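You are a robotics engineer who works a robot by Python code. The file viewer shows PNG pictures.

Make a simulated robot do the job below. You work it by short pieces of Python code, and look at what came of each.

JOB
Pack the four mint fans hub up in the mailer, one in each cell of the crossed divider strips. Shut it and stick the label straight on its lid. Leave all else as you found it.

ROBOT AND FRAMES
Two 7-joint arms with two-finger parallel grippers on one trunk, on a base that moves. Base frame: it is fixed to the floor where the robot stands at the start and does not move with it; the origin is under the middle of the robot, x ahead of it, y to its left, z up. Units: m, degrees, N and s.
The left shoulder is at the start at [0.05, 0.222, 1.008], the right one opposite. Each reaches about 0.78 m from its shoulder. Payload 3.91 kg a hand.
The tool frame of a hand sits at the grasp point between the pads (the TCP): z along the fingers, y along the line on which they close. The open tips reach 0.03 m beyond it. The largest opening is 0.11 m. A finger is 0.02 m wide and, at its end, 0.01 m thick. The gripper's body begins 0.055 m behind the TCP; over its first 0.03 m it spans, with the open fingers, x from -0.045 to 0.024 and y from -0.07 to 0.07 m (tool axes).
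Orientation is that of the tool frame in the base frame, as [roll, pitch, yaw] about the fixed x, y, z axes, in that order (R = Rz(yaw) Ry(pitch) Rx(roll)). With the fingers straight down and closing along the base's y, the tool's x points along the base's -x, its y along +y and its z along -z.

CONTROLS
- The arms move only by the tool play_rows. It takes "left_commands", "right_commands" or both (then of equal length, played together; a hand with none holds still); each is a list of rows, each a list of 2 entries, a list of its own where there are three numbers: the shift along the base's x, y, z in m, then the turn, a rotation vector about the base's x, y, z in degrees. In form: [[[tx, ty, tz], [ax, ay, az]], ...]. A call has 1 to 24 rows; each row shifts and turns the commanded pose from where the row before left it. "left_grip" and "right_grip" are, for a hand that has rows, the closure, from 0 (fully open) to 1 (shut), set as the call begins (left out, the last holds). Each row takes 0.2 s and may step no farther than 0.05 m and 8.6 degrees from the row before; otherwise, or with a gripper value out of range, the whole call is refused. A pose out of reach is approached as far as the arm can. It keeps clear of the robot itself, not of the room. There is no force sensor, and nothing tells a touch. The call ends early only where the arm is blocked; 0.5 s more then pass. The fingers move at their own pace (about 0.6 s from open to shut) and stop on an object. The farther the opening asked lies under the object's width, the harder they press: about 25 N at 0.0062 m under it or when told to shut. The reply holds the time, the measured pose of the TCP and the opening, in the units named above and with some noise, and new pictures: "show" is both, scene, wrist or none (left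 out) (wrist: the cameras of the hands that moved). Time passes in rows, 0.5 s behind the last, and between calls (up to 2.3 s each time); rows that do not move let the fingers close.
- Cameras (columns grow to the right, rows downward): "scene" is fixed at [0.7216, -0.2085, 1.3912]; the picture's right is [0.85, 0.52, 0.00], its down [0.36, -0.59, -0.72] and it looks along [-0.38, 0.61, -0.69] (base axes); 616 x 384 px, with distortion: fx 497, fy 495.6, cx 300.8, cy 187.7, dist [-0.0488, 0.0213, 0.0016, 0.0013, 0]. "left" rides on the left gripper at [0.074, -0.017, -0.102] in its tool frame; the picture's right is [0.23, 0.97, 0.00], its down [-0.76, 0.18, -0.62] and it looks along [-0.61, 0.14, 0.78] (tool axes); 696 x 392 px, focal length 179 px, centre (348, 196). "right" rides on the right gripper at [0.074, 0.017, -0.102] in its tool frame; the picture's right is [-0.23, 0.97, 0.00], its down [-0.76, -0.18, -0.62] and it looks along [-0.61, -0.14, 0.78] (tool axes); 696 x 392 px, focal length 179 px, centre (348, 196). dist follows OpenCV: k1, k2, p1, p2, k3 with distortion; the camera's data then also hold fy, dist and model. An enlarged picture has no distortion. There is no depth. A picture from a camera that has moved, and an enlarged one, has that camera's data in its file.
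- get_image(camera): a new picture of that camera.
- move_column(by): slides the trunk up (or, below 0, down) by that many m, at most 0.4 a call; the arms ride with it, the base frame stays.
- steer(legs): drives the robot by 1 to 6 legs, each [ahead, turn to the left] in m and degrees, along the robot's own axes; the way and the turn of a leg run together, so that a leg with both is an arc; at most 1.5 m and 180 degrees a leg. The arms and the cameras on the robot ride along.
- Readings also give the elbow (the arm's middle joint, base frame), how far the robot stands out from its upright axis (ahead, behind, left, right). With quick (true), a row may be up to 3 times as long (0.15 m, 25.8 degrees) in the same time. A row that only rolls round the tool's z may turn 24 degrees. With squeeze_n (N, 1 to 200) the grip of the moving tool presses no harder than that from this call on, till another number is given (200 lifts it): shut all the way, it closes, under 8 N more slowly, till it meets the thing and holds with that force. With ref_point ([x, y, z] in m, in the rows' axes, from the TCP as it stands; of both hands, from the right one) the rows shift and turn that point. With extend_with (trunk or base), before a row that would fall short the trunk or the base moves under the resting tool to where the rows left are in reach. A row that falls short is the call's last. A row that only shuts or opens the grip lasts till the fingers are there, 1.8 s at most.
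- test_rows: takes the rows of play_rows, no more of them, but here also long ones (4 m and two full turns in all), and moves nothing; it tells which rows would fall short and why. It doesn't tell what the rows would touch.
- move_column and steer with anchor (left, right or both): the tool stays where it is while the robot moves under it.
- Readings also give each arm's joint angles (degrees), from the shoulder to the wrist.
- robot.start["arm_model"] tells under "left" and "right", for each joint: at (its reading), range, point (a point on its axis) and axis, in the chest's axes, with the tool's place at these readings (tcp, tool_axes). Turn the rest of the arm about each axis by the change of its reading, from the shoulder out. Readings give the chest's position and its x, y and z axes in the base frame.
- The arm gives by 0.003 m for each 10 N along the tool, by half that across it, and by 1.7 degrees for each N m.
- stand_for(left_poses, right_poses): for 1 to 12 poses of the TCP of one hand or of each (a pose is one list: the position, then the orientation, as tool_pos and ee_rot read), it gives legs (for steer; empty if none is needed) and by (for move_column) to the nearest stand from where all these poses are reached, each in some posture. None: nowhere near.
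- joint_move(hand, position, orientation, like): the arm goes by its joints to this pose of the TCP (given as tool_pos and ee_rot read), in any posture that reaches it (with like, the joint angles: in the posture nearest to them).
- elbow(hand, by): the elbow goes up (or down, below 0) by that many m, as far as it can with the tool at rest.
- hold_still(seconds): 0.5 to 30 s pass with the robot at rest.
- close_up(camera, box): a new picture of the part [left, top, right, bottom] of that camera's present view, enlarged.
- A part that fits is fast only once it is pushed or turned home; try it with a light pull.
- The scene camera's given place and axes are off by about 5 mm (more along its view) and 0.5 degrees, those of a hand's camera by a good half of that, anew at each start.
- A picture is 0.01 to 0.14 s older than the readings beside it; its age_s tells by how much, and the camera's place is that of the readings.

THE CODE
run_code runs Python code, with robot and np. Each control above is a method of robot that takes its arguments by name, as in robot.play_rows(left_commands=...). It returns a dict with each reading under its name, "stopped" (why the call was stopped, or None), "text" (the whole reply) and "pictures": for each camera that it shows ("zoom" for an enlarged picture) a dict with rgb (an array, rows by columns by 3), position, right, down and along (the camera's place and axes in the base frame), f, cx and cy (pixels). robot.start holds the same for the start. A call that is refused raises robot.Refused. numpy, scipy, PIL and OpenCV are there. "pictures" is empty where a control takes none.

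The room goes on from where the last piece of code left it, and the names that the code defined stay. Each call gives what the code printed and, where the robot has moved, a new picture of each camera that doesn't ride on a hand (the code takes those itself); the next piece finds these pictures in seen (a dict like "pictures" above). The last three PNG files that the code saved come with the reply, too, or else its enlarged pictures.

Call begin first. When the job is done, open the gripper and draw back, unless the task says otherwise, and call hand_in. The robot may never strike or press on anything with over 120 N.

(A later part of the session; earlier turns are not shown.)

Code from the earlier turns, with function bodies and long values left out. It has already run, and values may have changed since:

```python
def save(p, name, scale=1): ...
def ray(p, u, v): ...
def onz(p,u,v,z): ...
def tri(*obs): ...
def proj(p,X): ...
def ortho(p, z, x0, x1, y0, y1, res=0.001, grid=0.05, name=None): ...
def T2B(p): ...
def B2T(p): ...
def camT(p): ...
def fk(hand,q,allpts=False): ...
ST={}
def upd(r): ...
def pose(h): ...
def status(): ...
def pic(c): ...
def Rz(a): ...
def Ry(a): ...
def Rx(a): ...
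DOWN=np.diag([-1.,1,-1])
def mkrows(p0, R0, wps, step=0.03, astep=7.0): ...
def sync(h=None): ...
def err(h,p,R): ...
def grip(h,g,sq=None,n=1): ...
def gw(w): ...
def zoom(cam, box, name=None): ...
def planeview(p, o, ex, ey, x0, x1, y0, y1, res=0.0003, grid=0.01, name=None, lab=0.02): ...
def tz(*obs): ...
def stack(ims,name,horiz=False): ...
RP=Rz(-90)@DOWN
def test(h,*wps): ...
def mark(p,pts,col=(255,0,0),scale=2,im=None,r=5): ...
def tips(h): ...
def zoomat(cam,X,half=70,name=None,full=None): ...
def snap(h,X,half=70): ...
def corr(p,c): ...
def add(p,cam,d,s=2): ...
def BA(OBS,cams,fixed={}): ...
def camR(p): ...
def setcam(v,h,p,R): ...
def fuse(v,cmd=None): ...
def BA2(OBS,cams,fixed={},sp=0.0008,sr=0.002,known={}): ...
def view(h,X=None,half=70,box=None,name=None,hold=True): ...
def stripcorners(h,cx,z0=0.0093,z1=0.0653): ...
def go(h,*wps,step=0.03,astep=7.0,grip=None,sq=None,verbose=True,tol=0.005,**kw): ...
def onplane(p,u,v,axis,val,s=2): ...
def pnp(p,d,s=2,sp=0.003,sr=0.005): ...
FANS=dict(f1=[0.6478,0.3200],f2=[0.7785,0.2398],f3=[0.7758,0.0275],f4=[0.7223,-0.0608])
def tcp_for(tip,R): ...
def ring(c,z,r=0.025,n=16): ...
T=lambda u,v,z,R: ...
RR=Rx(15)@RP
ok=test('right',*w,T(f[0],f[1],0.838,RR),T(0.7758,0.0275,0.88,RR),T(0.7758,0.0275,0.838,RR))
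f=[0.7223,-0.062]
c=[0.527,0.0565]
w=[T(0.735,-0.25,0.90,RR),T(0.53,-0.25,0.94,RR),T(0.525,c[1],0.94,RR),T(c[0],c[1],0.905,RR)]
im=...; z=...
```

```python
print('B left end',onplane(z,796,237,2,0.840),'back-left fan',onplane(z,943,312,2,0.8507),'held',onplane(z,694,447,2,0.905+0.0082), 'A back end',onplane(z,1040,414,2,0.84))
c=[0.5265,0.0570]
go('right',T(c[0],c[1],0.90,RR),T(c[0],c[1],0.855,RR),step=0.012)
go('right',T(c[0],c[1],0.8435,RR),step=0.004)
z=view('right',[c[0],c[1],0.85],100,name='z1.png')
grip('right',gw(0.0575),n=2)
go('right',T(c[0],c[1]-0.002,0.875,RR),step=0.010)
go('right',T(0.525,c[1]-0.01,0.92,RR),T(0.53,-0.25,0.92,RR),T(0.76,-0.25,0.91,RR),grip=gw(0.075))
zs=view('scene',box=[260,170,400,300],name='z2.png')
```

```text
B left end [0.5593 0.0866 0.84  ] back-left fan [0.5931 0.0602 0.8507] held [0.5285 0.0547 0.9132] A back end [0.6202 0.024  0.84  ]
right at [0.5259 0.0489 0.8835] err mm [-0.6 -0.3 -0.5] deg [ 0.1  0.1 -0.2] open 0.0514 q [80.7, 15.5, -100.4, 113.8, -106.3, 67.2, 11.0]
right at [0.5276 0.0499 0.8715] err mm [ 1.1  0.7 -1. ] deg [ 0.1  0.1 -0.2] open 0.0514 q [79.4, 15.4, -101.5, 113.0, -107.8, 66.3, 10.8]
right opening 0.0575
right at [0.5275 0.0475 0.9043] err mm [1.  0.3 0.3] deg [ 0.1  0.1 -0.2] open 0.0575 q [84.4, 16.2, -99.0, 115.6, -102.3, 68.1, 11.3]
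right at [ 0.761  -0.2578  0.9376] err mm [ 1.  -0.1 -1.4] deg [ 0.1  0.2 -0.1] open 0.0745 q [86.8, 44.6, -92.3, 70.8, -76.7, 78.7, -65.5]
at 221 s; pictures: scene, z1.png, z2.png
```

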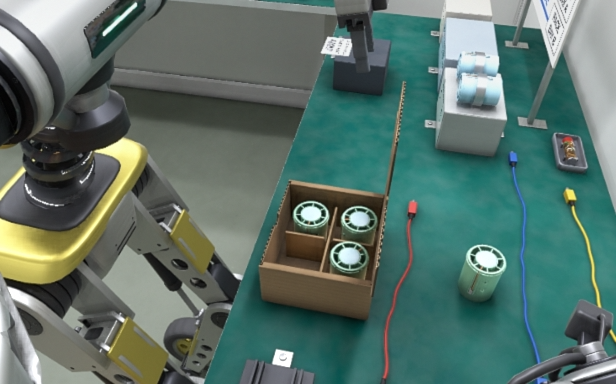

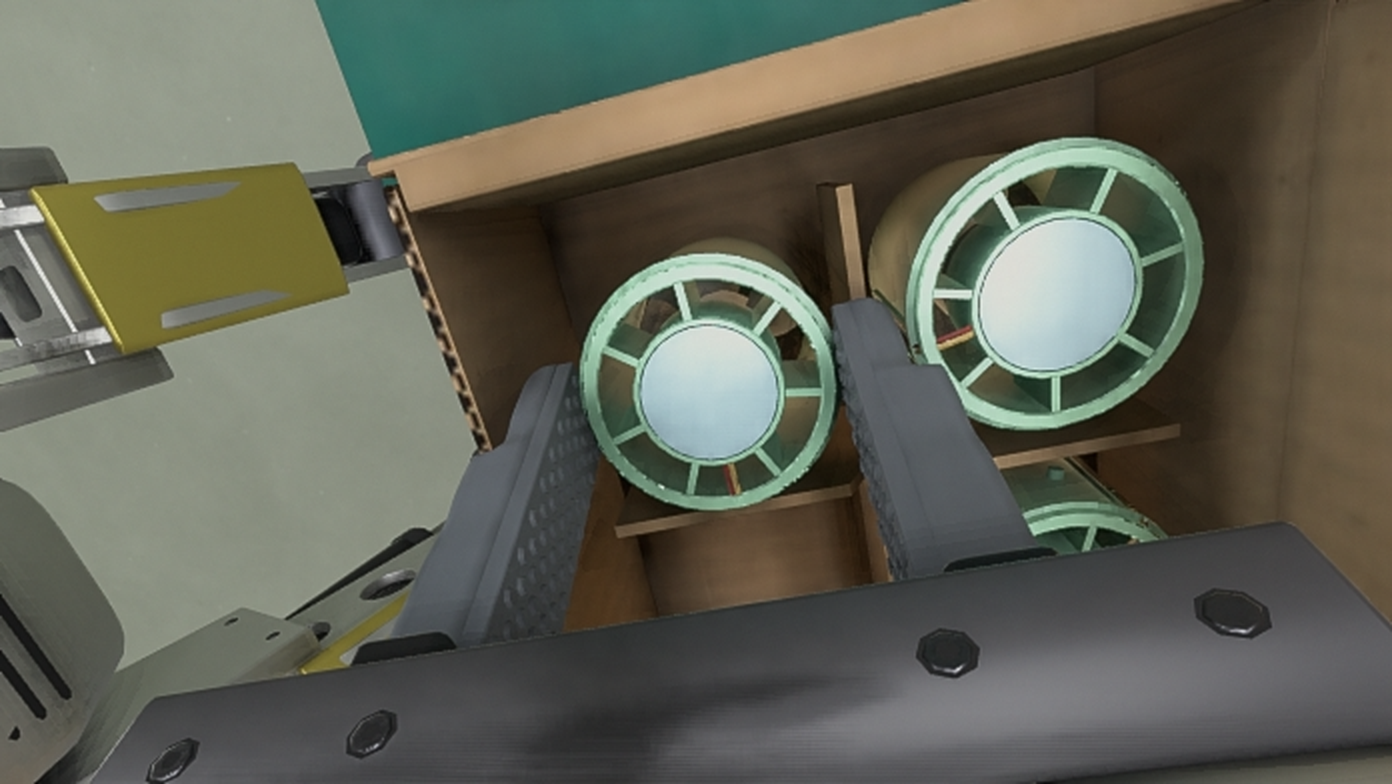

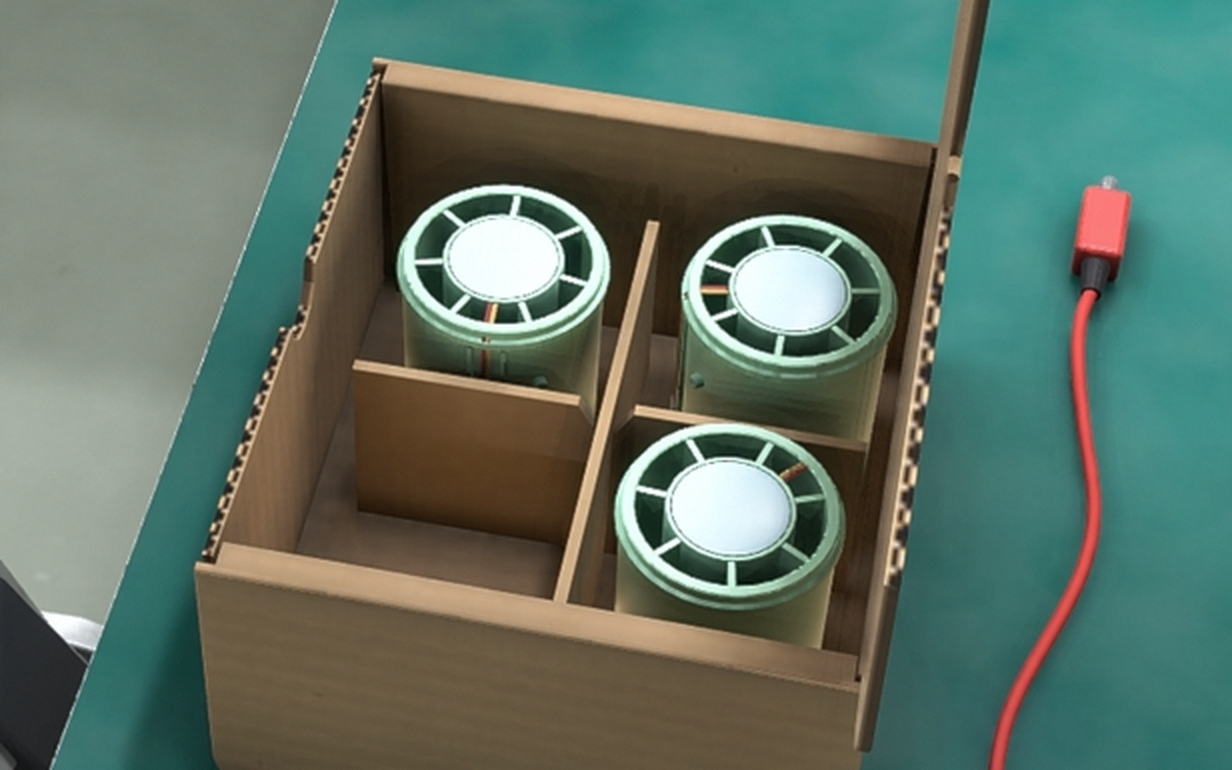

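```python
LIDPTS=np.array([[0.629,v,z] for v,z in [(-0.042,1.0),(-0.042,1.03),(-0.042,1.06),(-0.025,1.075),(0.0,1.075),(0.05,1.075),(0.09,1.06),(-0.117,0.97),(-0.117,0.92),(-0.08,0.985),(0.165,0.97)]])
def clear(h):
    p,R=pose(h); wr=p-0.19*R[:,2]; el=B2T(ST[h+'_elbow']); d=wr-el
    t=np.clip((LIDPTS-el)@d/(d@d),0,1); return np.linalg.norm(el+t[:,None]*d-LIDPTS,axis=1).min()
f=FANS['f3']
go('right',T(f[0],-0.08,0.89,RR),step=0.025); print(clear('right'))
go('right',T(f[0],-0.02,0.88,RR),step=0.02); print(clear('right'))
if clear('right')>0.10:
    go('right',T(f[0],f[1],0.865,RR),step=0.015); print(clear('right'))
    z=view('right',[f[0],f[1],0.84],90)
    im=mark(z,ring(f,0.8467)); mark(z,tips('right'),(0,255,255),im=im); im.save('z1.png')
```

```text
right at [ 0.776  -0.0881  0.918 ] err mm [ 0.2 -0.3 -1. ] deg [ 0.   0.1 -0.1] open 0.0745 q [86.7, 22.0, -95.2, 64.4, -78.4, 73.0, -49.6]
0.17274895374256463
right at [ 0.7769 -0.0264  0.9072] err mm [ 1.1  1.4 -1.8] deg [ 0.   0.1 -0.2] open 0.0745 q [85.4, 12.2, -95.3, 57.5, -79.3, 71.9, -46.7]
0.12990582715650686
right at [0.777  0.0204 0.8932] err mm [ 1.2  0.6 -0.8] deg [ 0.   0.1 -0.2] open 0.0745 q [83.6, 3.6, -95.5, 49.5, -80.0, 70.8, -46.1]
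0.0959373037090722
at 226 s; pictures: scene, z1.png
```

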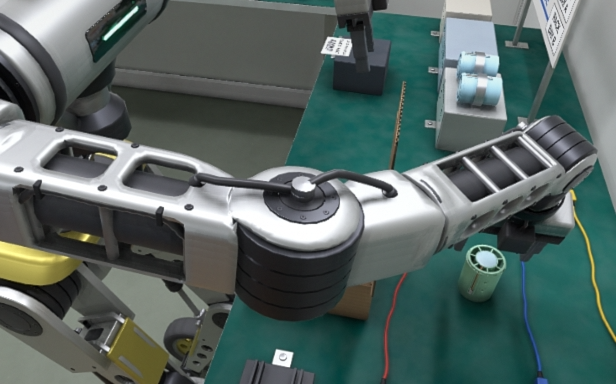

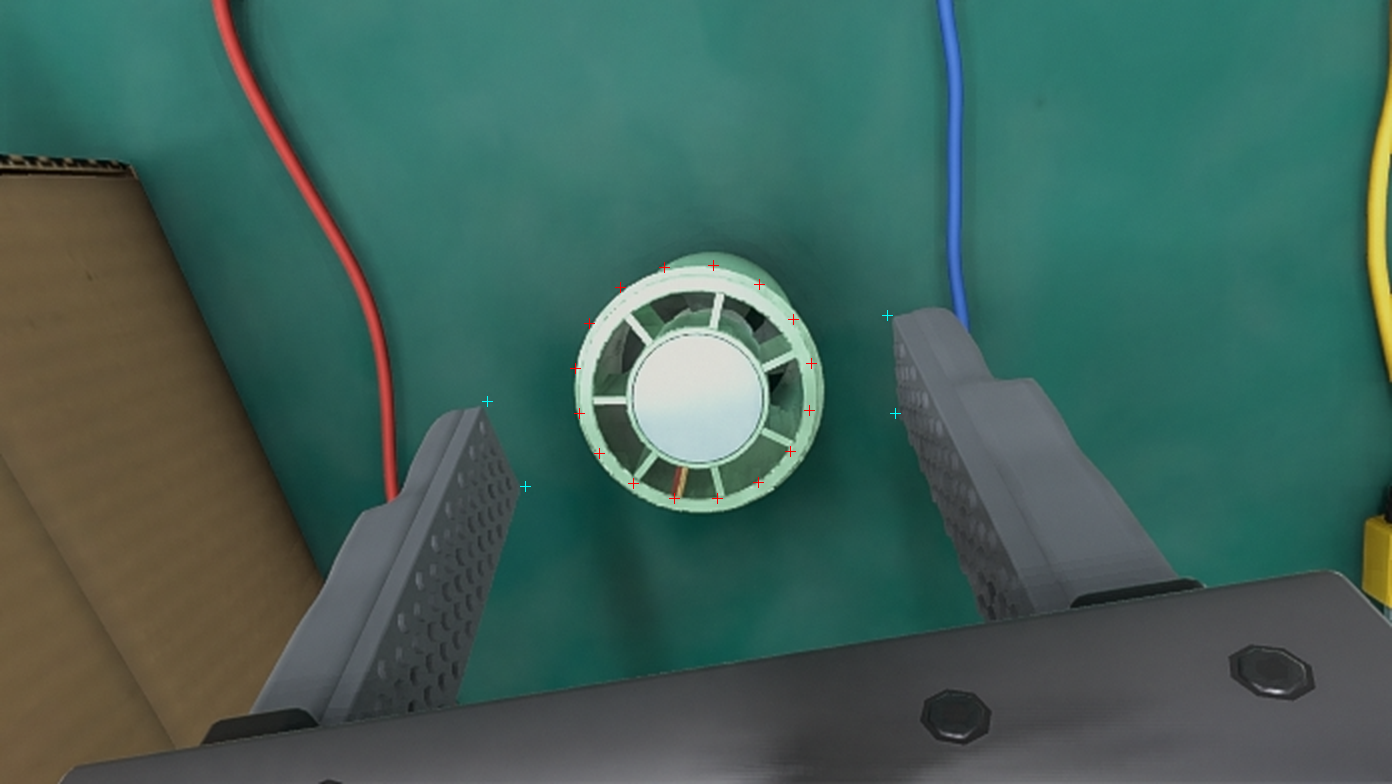

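```python
f=[0.7762,0.0258]
go('right',T(f[0],f[1],0.8385,RR),step=0.01); print(clear('right'))
grip('right',gw(0.056),n=2); grip('right',1.0,n=2)
assert 0.048<ST['right_opening']<0.054
go('right',T(f[0],f[1],0.865,RR),step=0.008)
z=view('right',[f[0],f[1],0.86],90,name='z1.png')
c=[0.526,-0.0075]
w=[T(0.76,-0.25,0.90,RR),T(0.53,-0.25,0.94,RR),T(0.525,c[1],0.94,RR),T(c[0],c[1],0.912,RR)]
if test('right',*w,T(c[0],c[1],0.843,RR)):
    go('right',*w,step=0.022)
    z=view('right',[c[0],c[1],0.86],100)
    im=mark(z,ring(c,0.847)); im.save('z2.png')
```

```text
right at [0.777  0.0177 0.8663] err mm [ 0.8 -0.3 -1.2] deg [ 0.1  0.1 -0.3] open 0.0745 q [80.9, 2.9, -96.3, 47.6, -80.9, 68.5, -47.7]
0.0902002565820078
right opening 0.0557
right opening 0.0516
right at [0.7766 0.0173 0.8914] err mm [ 0.4 -0.7 -2.6] deg [ 0.1  0.2 -0.2] open 0.0516 q [83.5, 4.0, -95.4, 49.8, -80.2, 70.8, -46.3]
right 5 rows: every row is in reach
right at [ 0.527  -0.0166  0.9393] err mm [ 1.  -1.3 -1.7] deg [ 0.1  0.2 -0.2] open 0.0516 q [89.0, 29.6, -96.2, 125.4, -96.1, 70.1, 6.5]
at 239 s; pictures: scene, z1.png, z2.png
```

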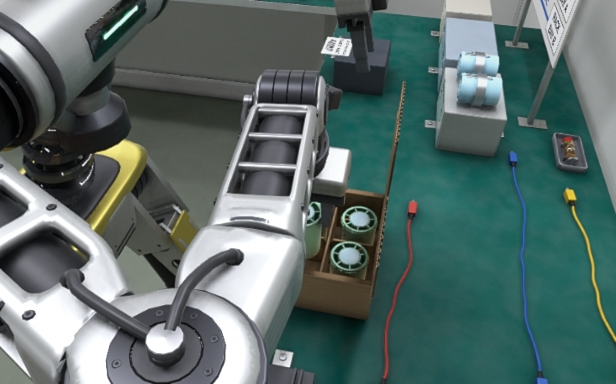

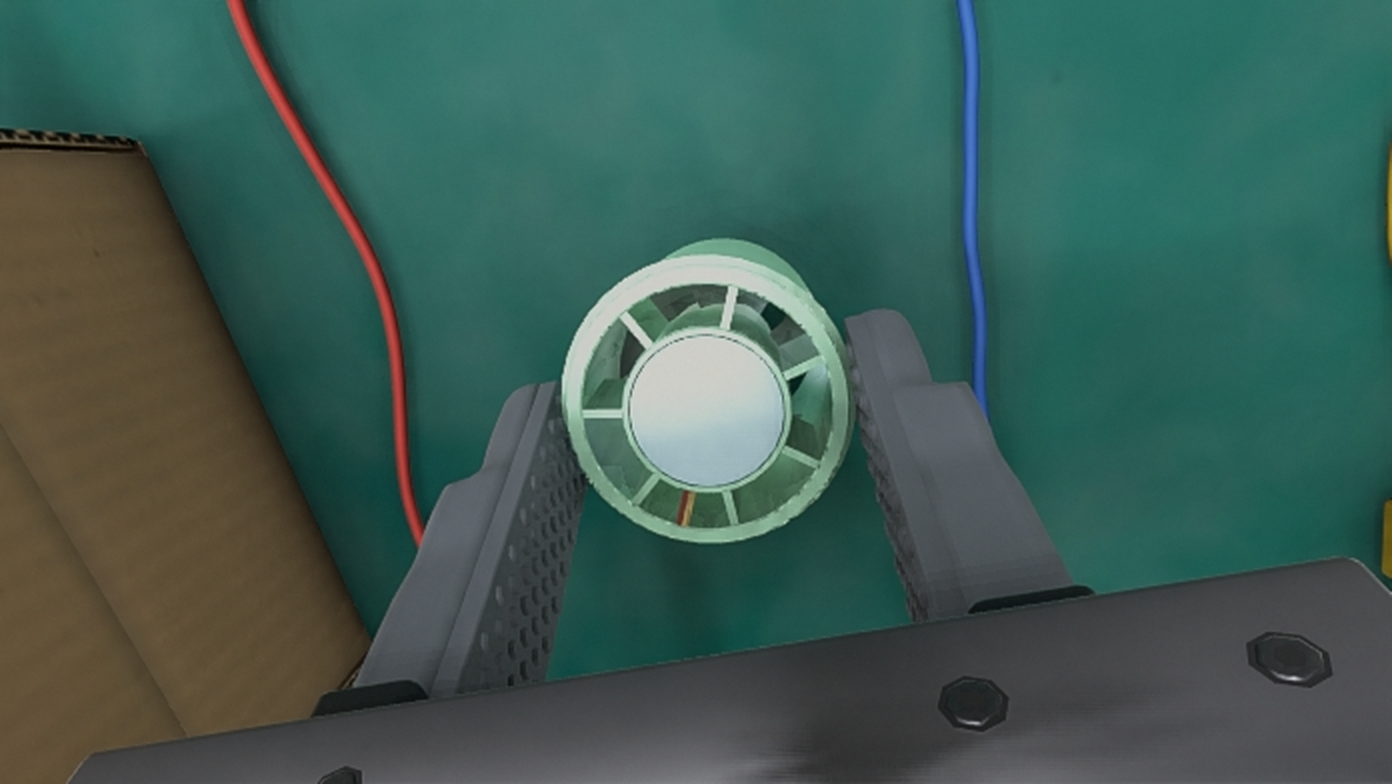

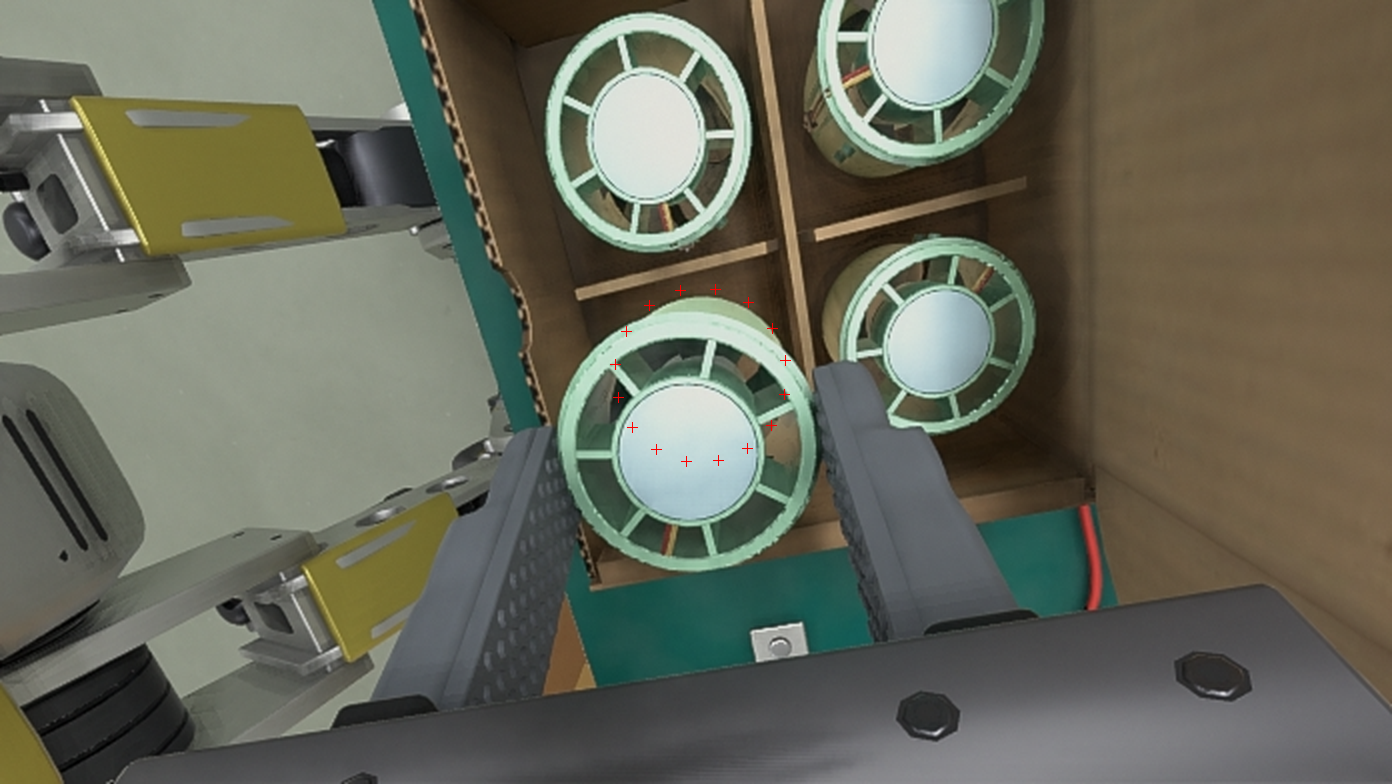

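```python
c=[0.5260,-0.0065]
go('right',T(c[0],c[1],0.90,RR),T(c[0],c[1],0.855,RR),step=0.012)
go('right',T(c[0],c[1],0.8435,RR),step=0.004)
grip('right',gw(0.0575),n=2)
go('right',T(c[0],c[1]-0.002,0.875,RR),step=0.010)
go('right',T(0.525,c[1]-0.01,0.93,RR))
z=view('right',[0.555,0.02,0.85],110,name='z1.png')
go('right',T(0.53,-0.28,0.95,RR))
zs=view('scene',box=[260,170,400,300],name='z2.png')
planeview(zs,[0,0,0.8507],[0,-1,0],[1,0,0],-0.13,0.08,0.46,0.65,0.00025,grid=0.005,lab=0.01,name='o1.png')
```

```text
right at [ 0.5265 -0.014   0.8821] err mm [ 0.5  0.2 -1.9] deg [ 0.1  0.2 -0.2] open 0.0516 q [83.3, 28.3, -102.6, 122.6, -105.2, 65.1, 6.7]
right at [ 0.5264 -0.0138  0.8702] err mm [ 0.4  0.5 -2.3] deg [ 0.1  0.2 -0.2] open 0.0516 q [82.0, 28.1, -103.6, 121.8, -106.9, 64.3, 6.6]
right opening 0.0578
right at [ 0.5279 -0.016   0.9028] err mm [ 1.9  0.2 -1.2] deg [ 0.1  0.2 -0.2] open 0.0578 q [85.3, 29.2, -100.3, 124.1, -102.0, 67.0, 6.6]
right at [ 0.5253 -0.0245  0.9576] err mm [ 0.3 -0.3 -1.4] deg [ 0.1  0.2 -0.2] open 0.0578 q [90.9, 31.7, -95.4, 127.2, -93.8, 70.6, 6.0]
right at [ 0.5306 -0.2891  0.9769] err mm [ 0.6 -1.4 -2.1] deg [ 0.2  0.2 -0.2] open 0.0578 q [89.8, 86.8, -90.3, 129.5, -78.9, 79.6, -48.2]
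at 248 s; pictures: scene, z1.png, z2.png, o1.png
```

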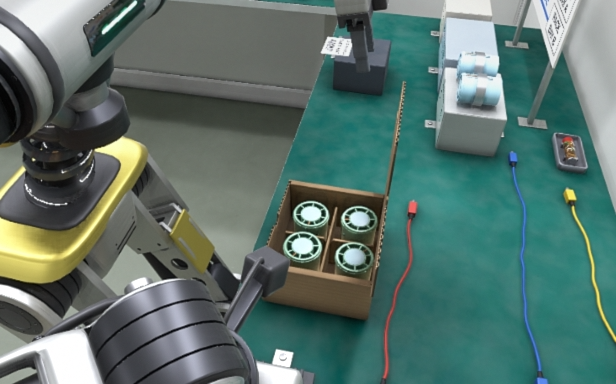

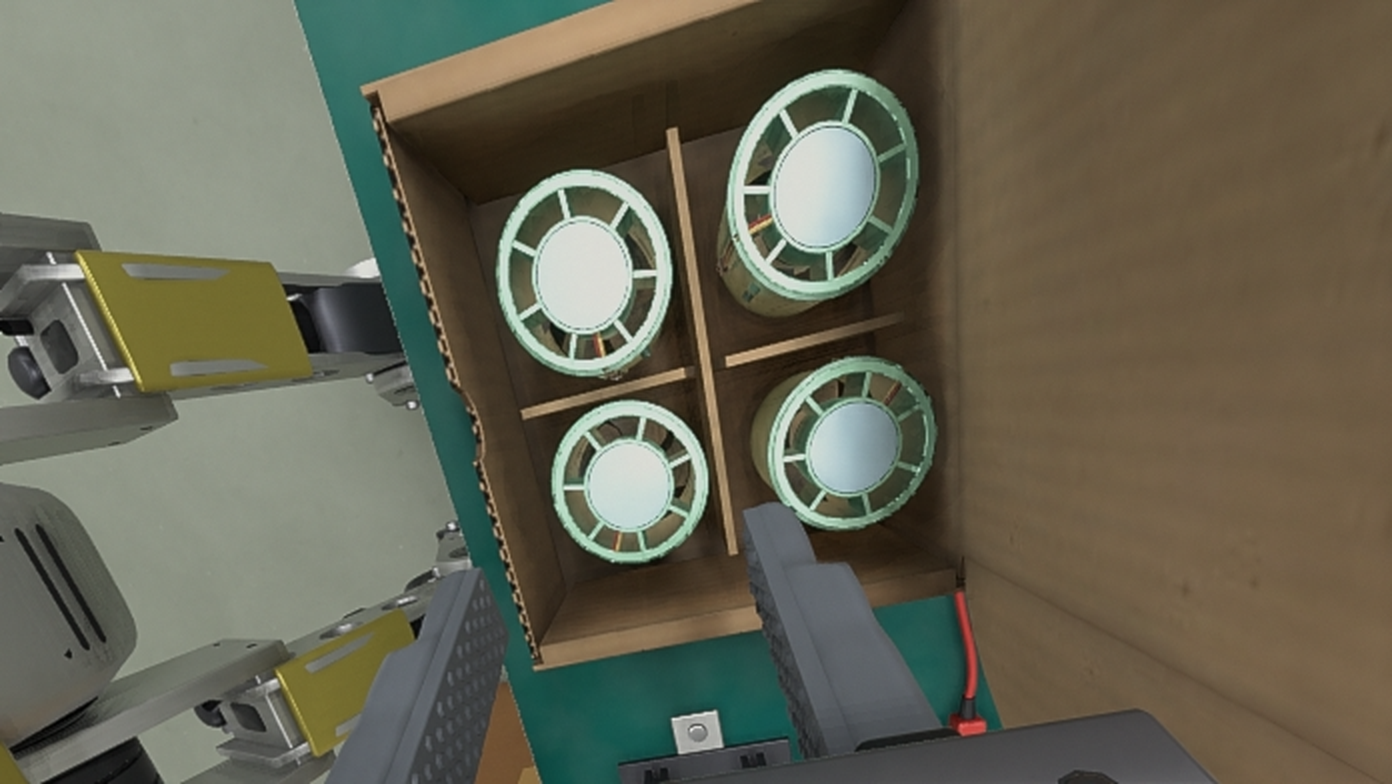

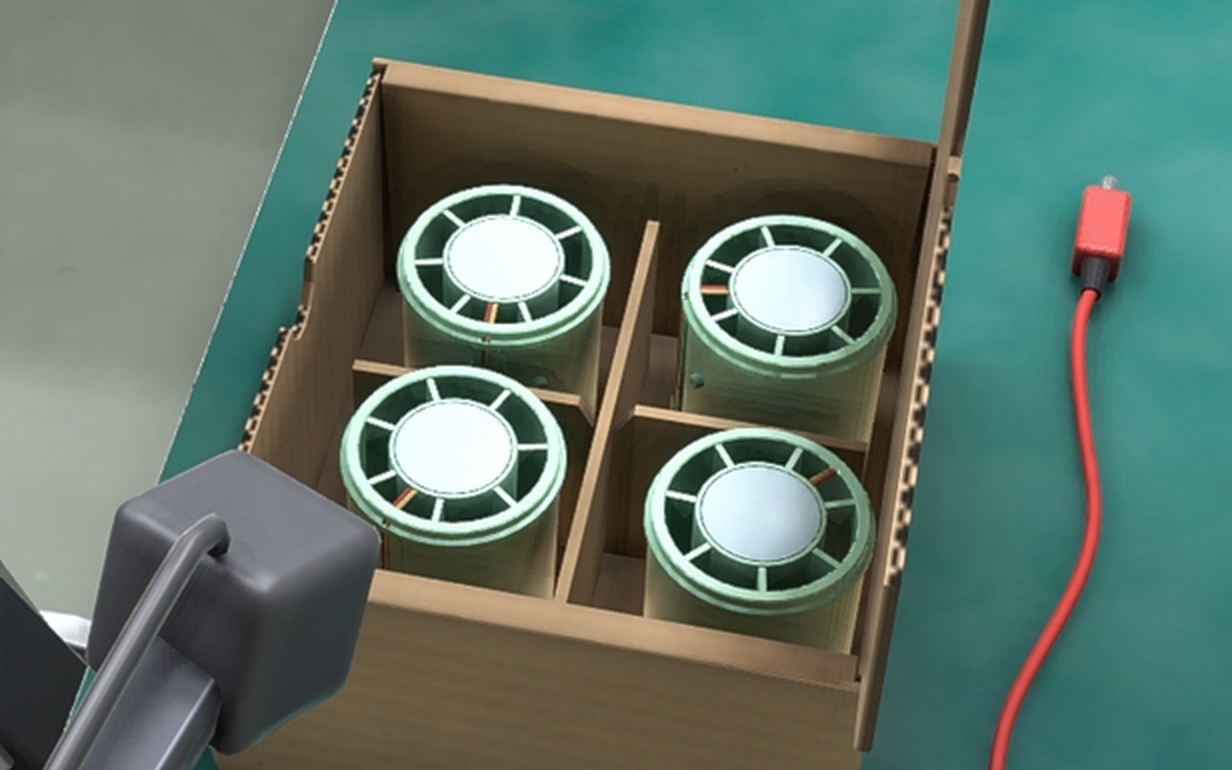

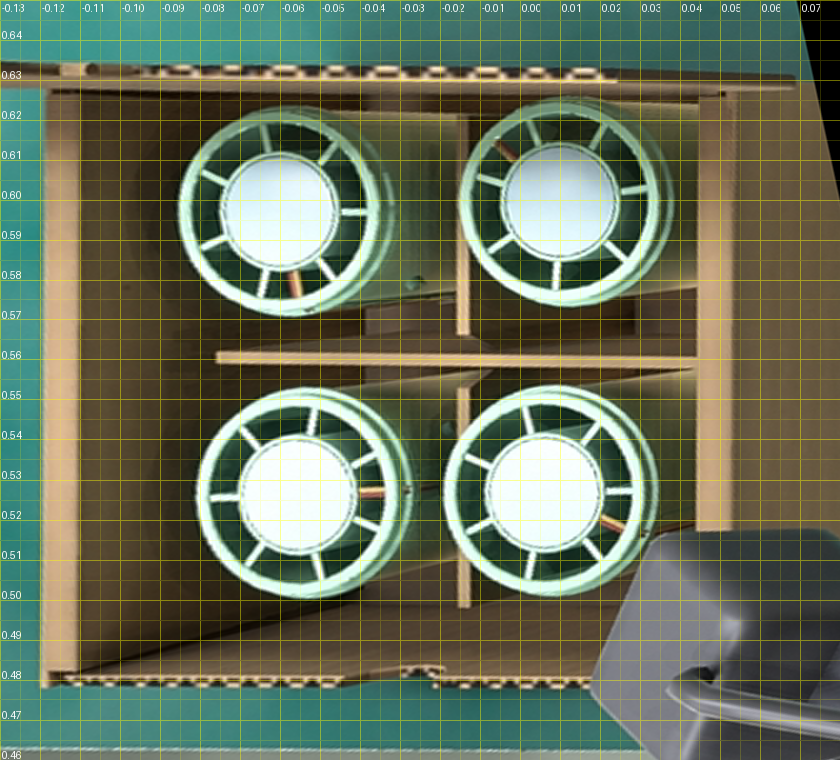

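```python
upd(robot.steer(legs=[[-0.10,0]])); sync(); status()
LW=Rx(-50)@Rz(-90)@DOWN
w=[T(0.52,0.28,0.97,Rz(-45)@DOWN),T(0.56,0.23,0.95,LW),T(0.655,0.22,0.95,LW),T(0.655,0.146,0.94,LW)]
if test('left',*w,T(0.578,0.099,0.94,LW)):
    go('left',*w,grip=1.0,astep=5); status()
    zs=view('scene',box=[300,40,500,260],name='z1.png')
    z=view('left',[0.62,0.10,0.94],110,name='z2.png')
```

```text
left p [0.4609 0.3018 0.9994] x [-0.977  0.    -0.213] z [ 0.213 -0.003 -0.977] open 0.0574 q [93.6, 82.7, -88.1, 134.3, 84.6, -85.8, 51.8] elb [0.2285 0.5158 1.1643]
right p [ 0.4308 -0.2872  0.977 ] x [0.005 0.965 0.261] z [-0.002  0.261 -0.965] open 0.0578 q [89.8, 86.7, -90.3, 129.6, -79.0, 79.6, -48.0] elb [ 0.2057 -0.5184  1.1619]
t 249.1 base [0.1134, 0.0429, 18.9] chest [0.1205 0.0006 1.1623] travel [-0.404, 0.079] out [0.373, 0.293, 0.577, 0.581]
left 5 rows: every row is in reach
left at [0.6537 0.1665 0.9598] err mm [-1.3 -2.5  0.5] deg [ 0.  -0.  -0.1] open 0.0002 q [73.2, 44.8, -76.7, 71.2, 126.3, -69.1, -75.3]
left p [0.6537 0.1665 0.9598] x [ 0.001  0.643 -0.766] z [-0.001 -0.766 -0.643] open 0.0002 q [73.2, 44.8, -76.7, 71.2, 126.3, -69.1, -75.3] elb [0.3882 0.4203 1.1004]
right p [ 0.4305 -0.2871  0.9769] x [0.005 0.965 0.261] z [-0.002  0.261 -0.965] open 0.0578 q [90.6, 86.7, -90.5, 129.6, -78.7, 80.0, -47.9] elb [ 0.2084 -0.5197  1.1597]
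t 256.3 base [0.1129, 0.0428, 18.9] chest [ 0.1199 -0.0001  1.1594] travel [-0.4, 0.082] out [0.591, 0.293, 0.483, 0.581]
at 257 s; pictures: scene, z1.png, z2.png
```

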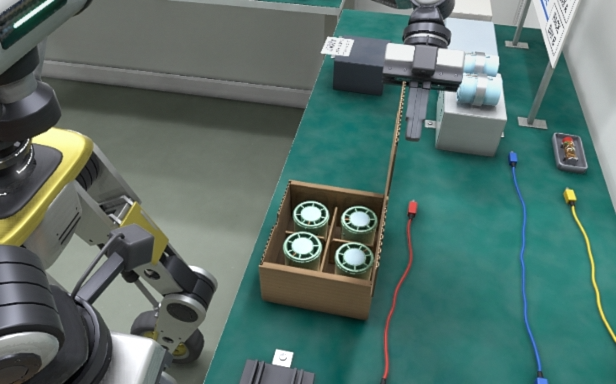

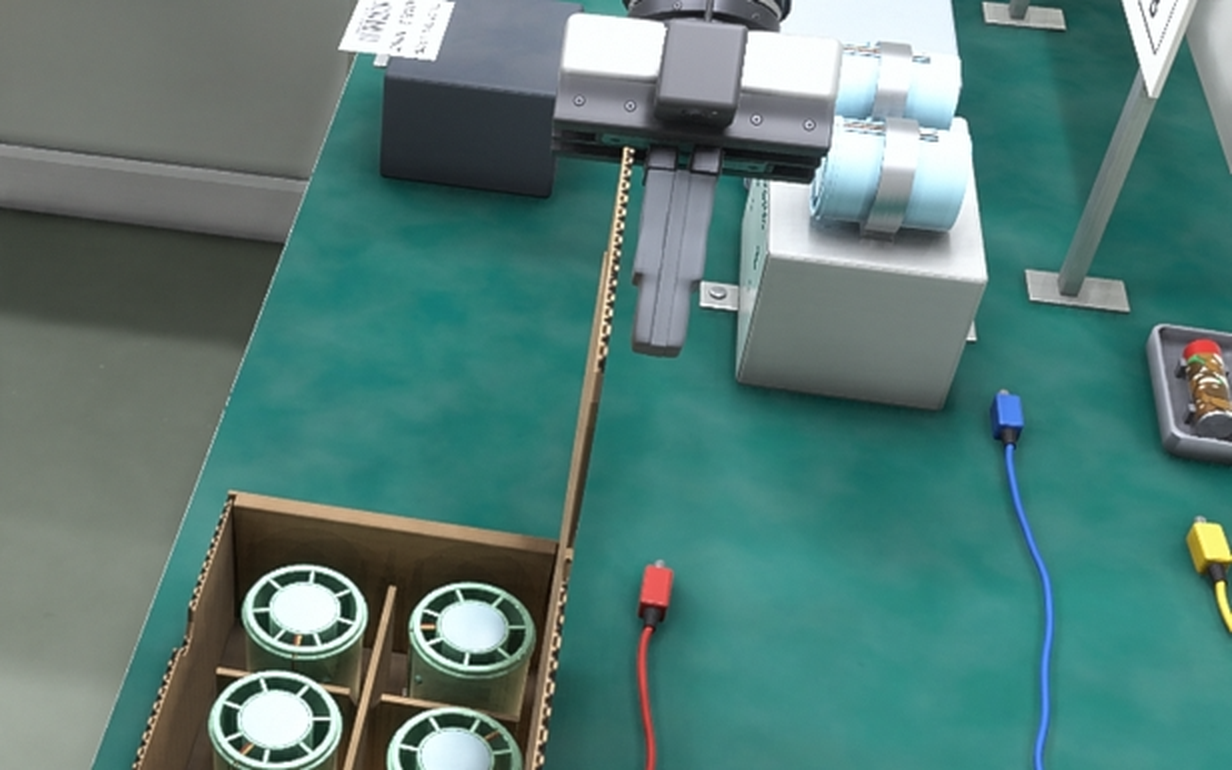

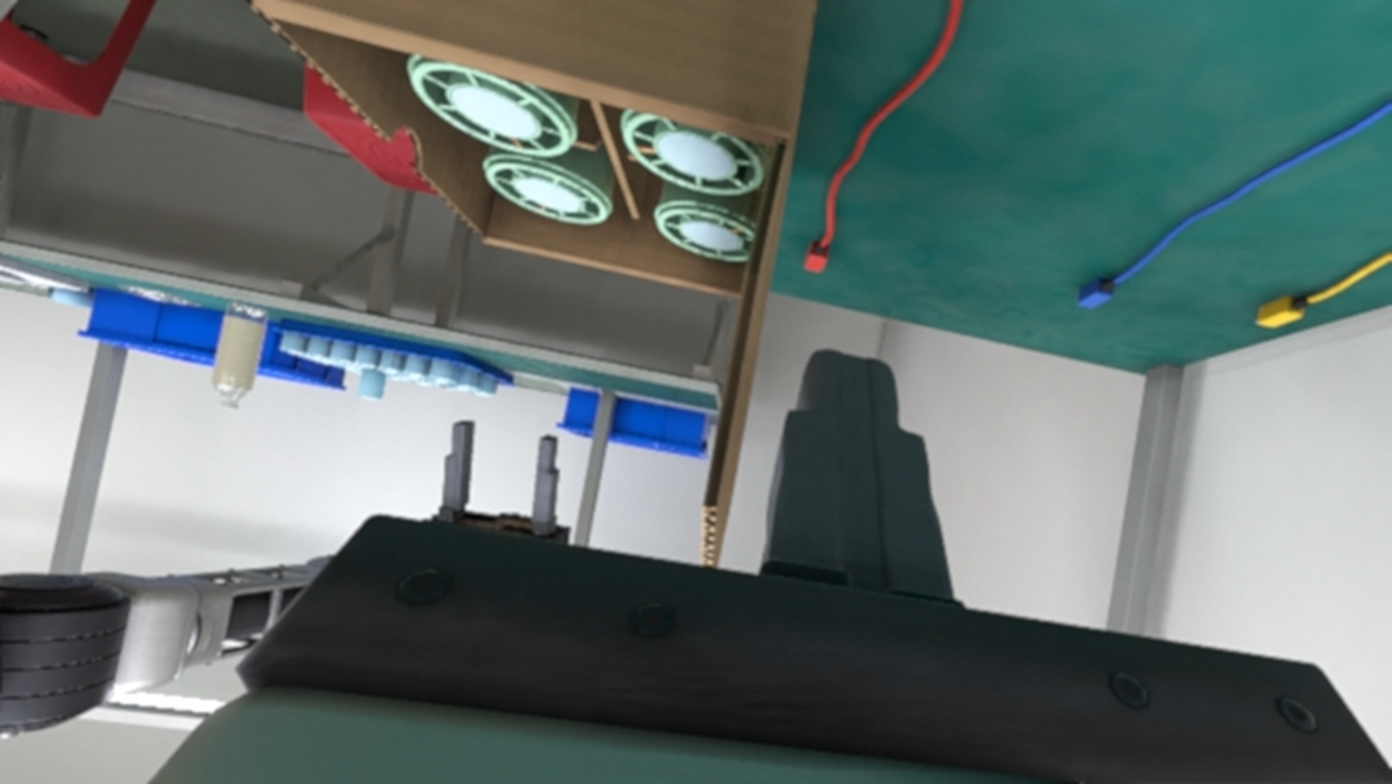

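```python
def arcL(th,r=0.05,z=0.94): 
    t=np.radians(th); return T(0.629-r*np.sin(t),0.096+r*np.cos(t),z,LW)
go('left',*[arcL(a) for a in (-15,-5,5,15,25,35)],step=0.01)
zs=view('scene',box=[300,40,500,260],name='z1.png')
z=view('left',[0.60,0.10,0.92],110,name='z2.png')
```

```text
left at [0.6    0.1601 0.9609] err mm [-0.3  0.1  1.6] deg [-0.1 -0.2  0.1] open 0.0002 q [72.9, 54.2, -79.4, 89.5, 125.8, -61.5, -68.9]
at 260 s; pictures: scene, z1.png, z2.png
```

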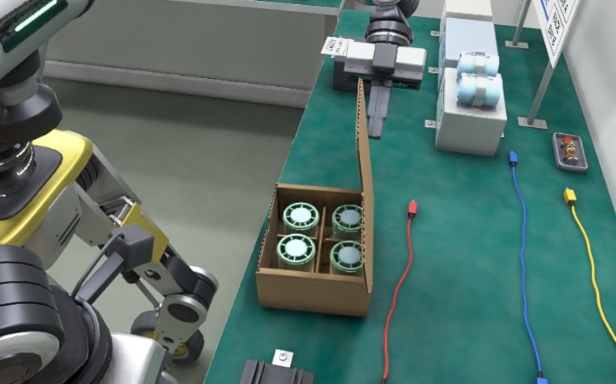

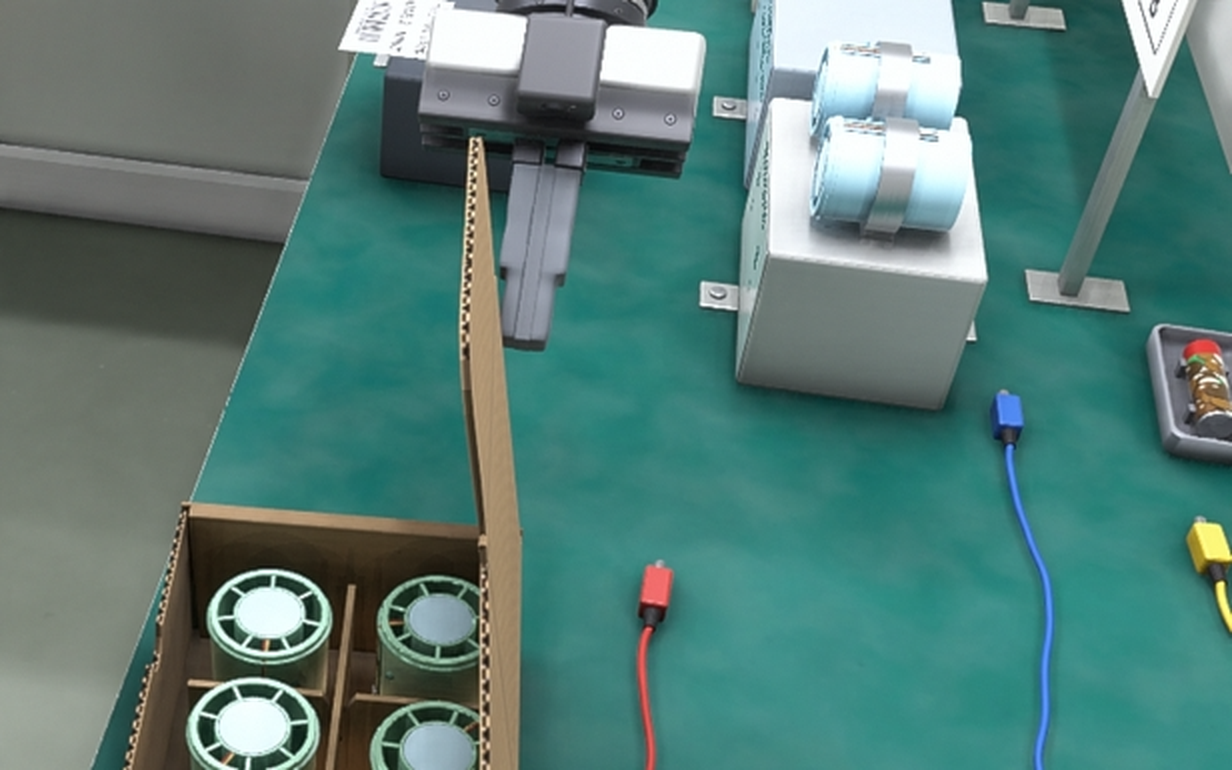

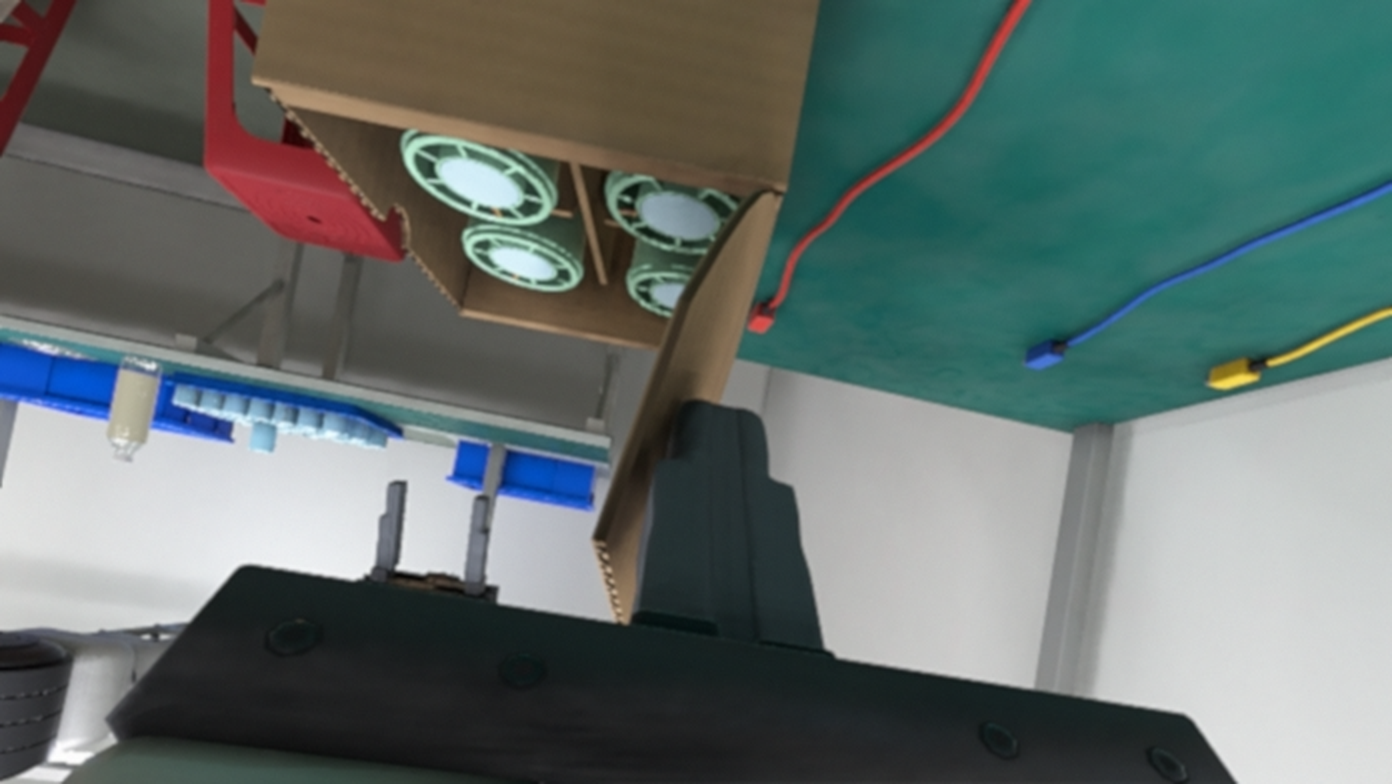

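```python
zs0=zs
go('left',T(0.65,0.146,0.94,LW),T(0.655,0.22,0.95,LW),step=0.015)
zs=view('scene',box=[230,60,450,330],name='z1.png')
zt=view('scene',box=[240,170,400,325],hold=False)
planeview(zt,[0,0,0.861],[0,-1,0],[1,0,0],-0.13,0.08,0.44,0.65,0.00025,grid=0.005,lab=0.01,name='o1.png')
z=view('left',[0.60,0.08,0.92],100,name='z2.png')
```

```text
left at [0.6572 0.2428 0.9695] err mm [ 2.2 -0.2  0.2] deg [-0.2 -0.1  0.1] open 0.0002 q [73.9, 49.3, -75.0, 63.8, 129.2, -78.3, -83.1]
at 264 s; pictures: scene, z1.png, o1.png, z2.png
```

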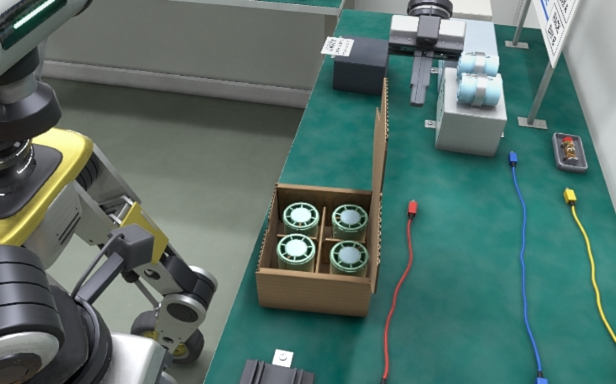

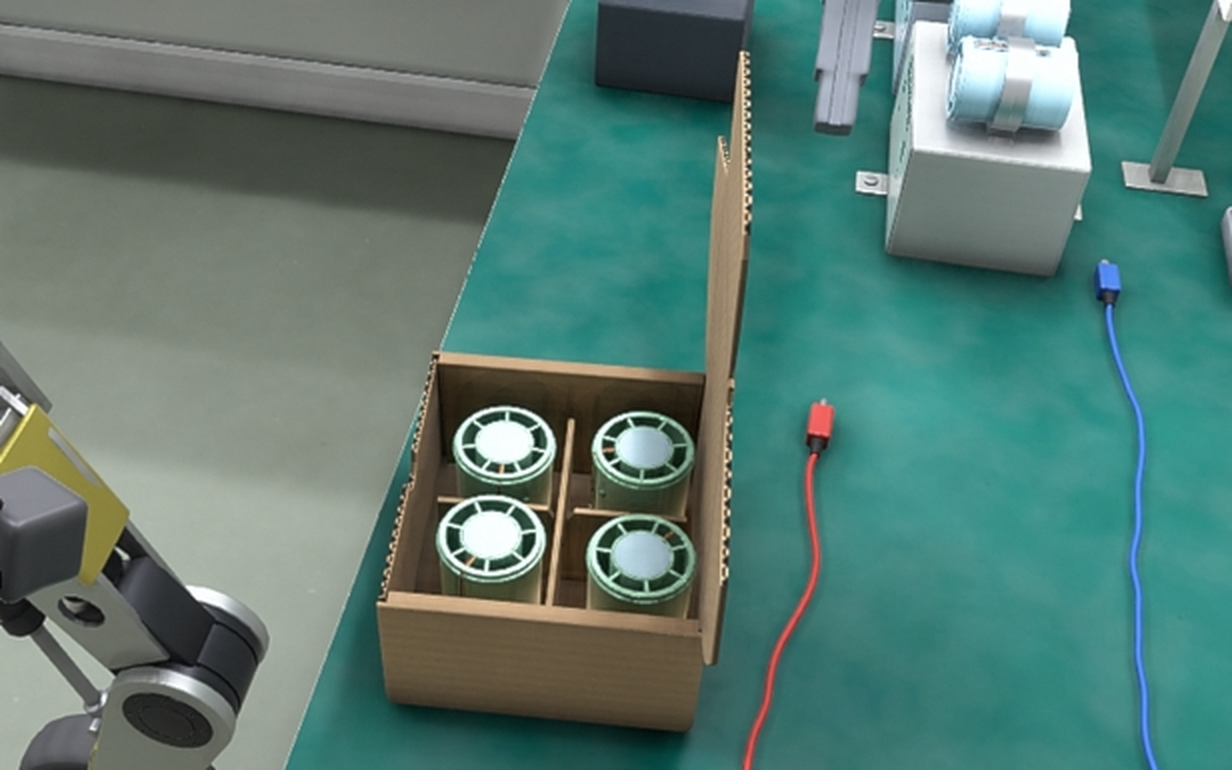

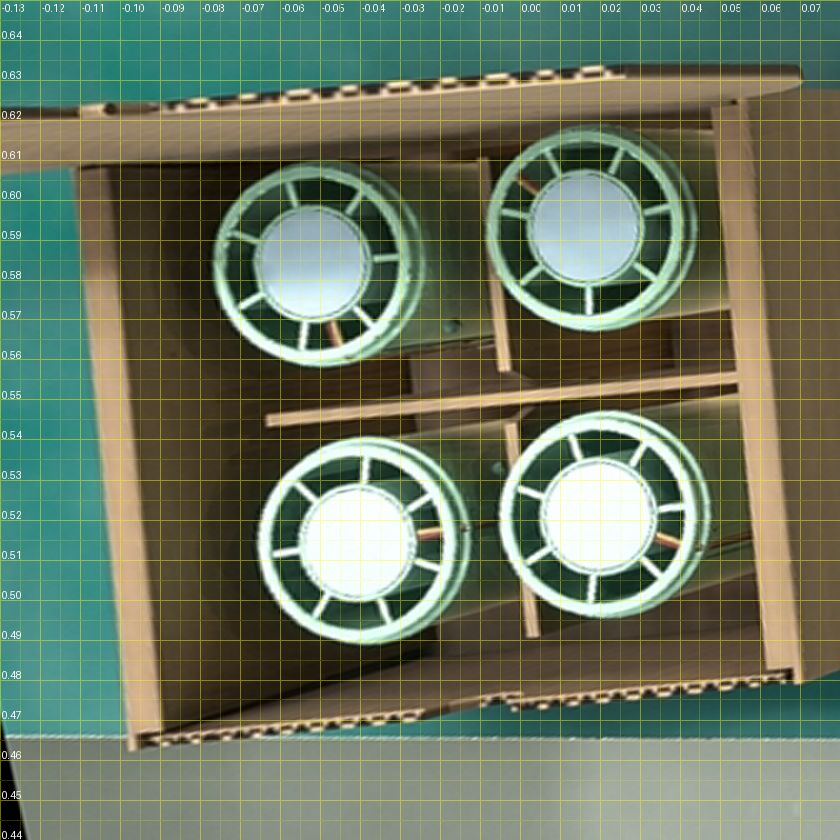

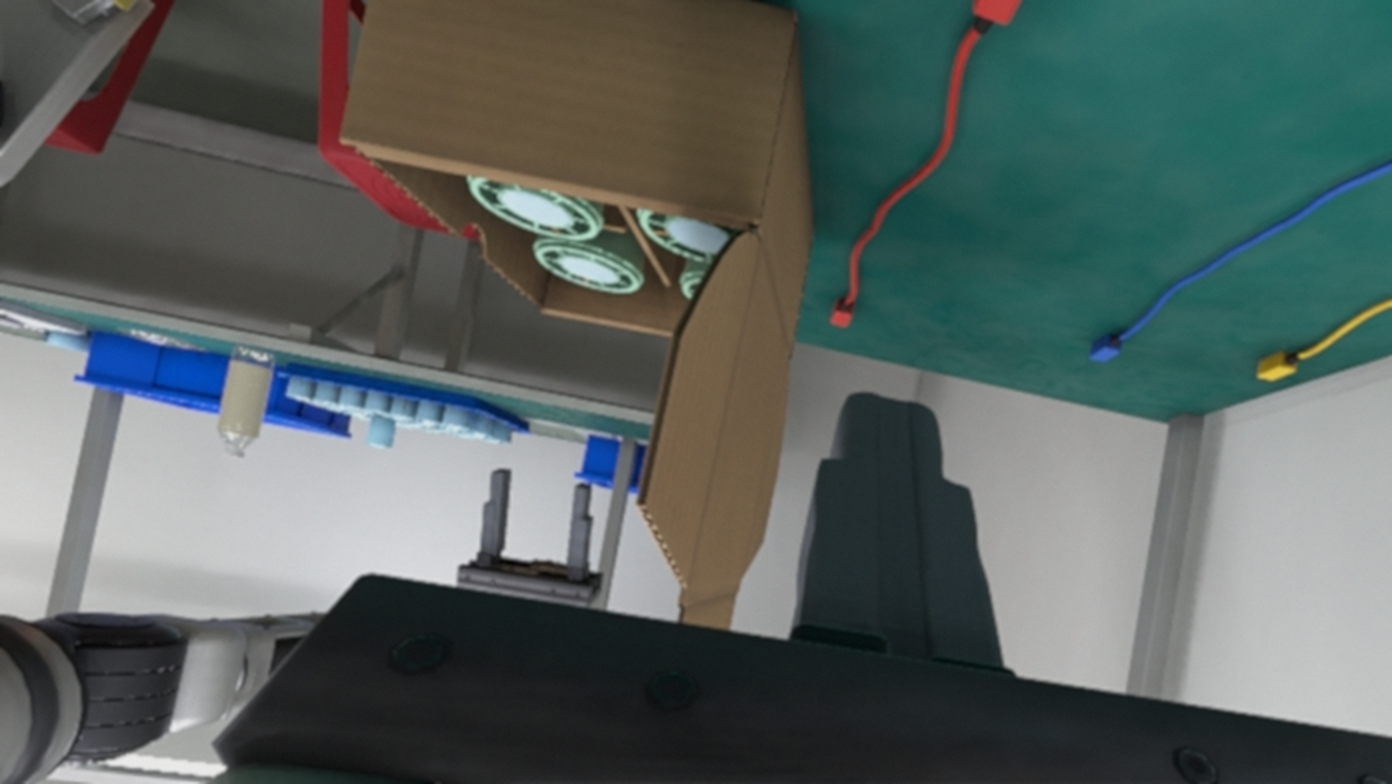

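```python
w=[T(0.54,0.24,0.95,LW),([0.46,0.22,0.98],Rz(-30)@DOWN),([0.435,0.10,0.95],DOWN),([0.435,0.018,0.92],DOWN),([0.435,0.018,0.84],DOWN)]
if test('left',*w,([0.475,0.018,0.84],DOWN)):
    go('left',*w,grip=0.0,astep=5)
    z=view('left',[0.48,0.02,0.83],110,name='z2.png')
```

```text
left 6 rows: every row is in reach
left at [0.436  0.0163 0.8412] err mm [ 1.  -1.7  1.2] deg [0.3 0.1 0.1] open 0.1098 q [72.5, 19.1, -98.4, 111.7, 69.5, -83.6, 95.1]
at 272 s; pictures: scene, z2.png
```

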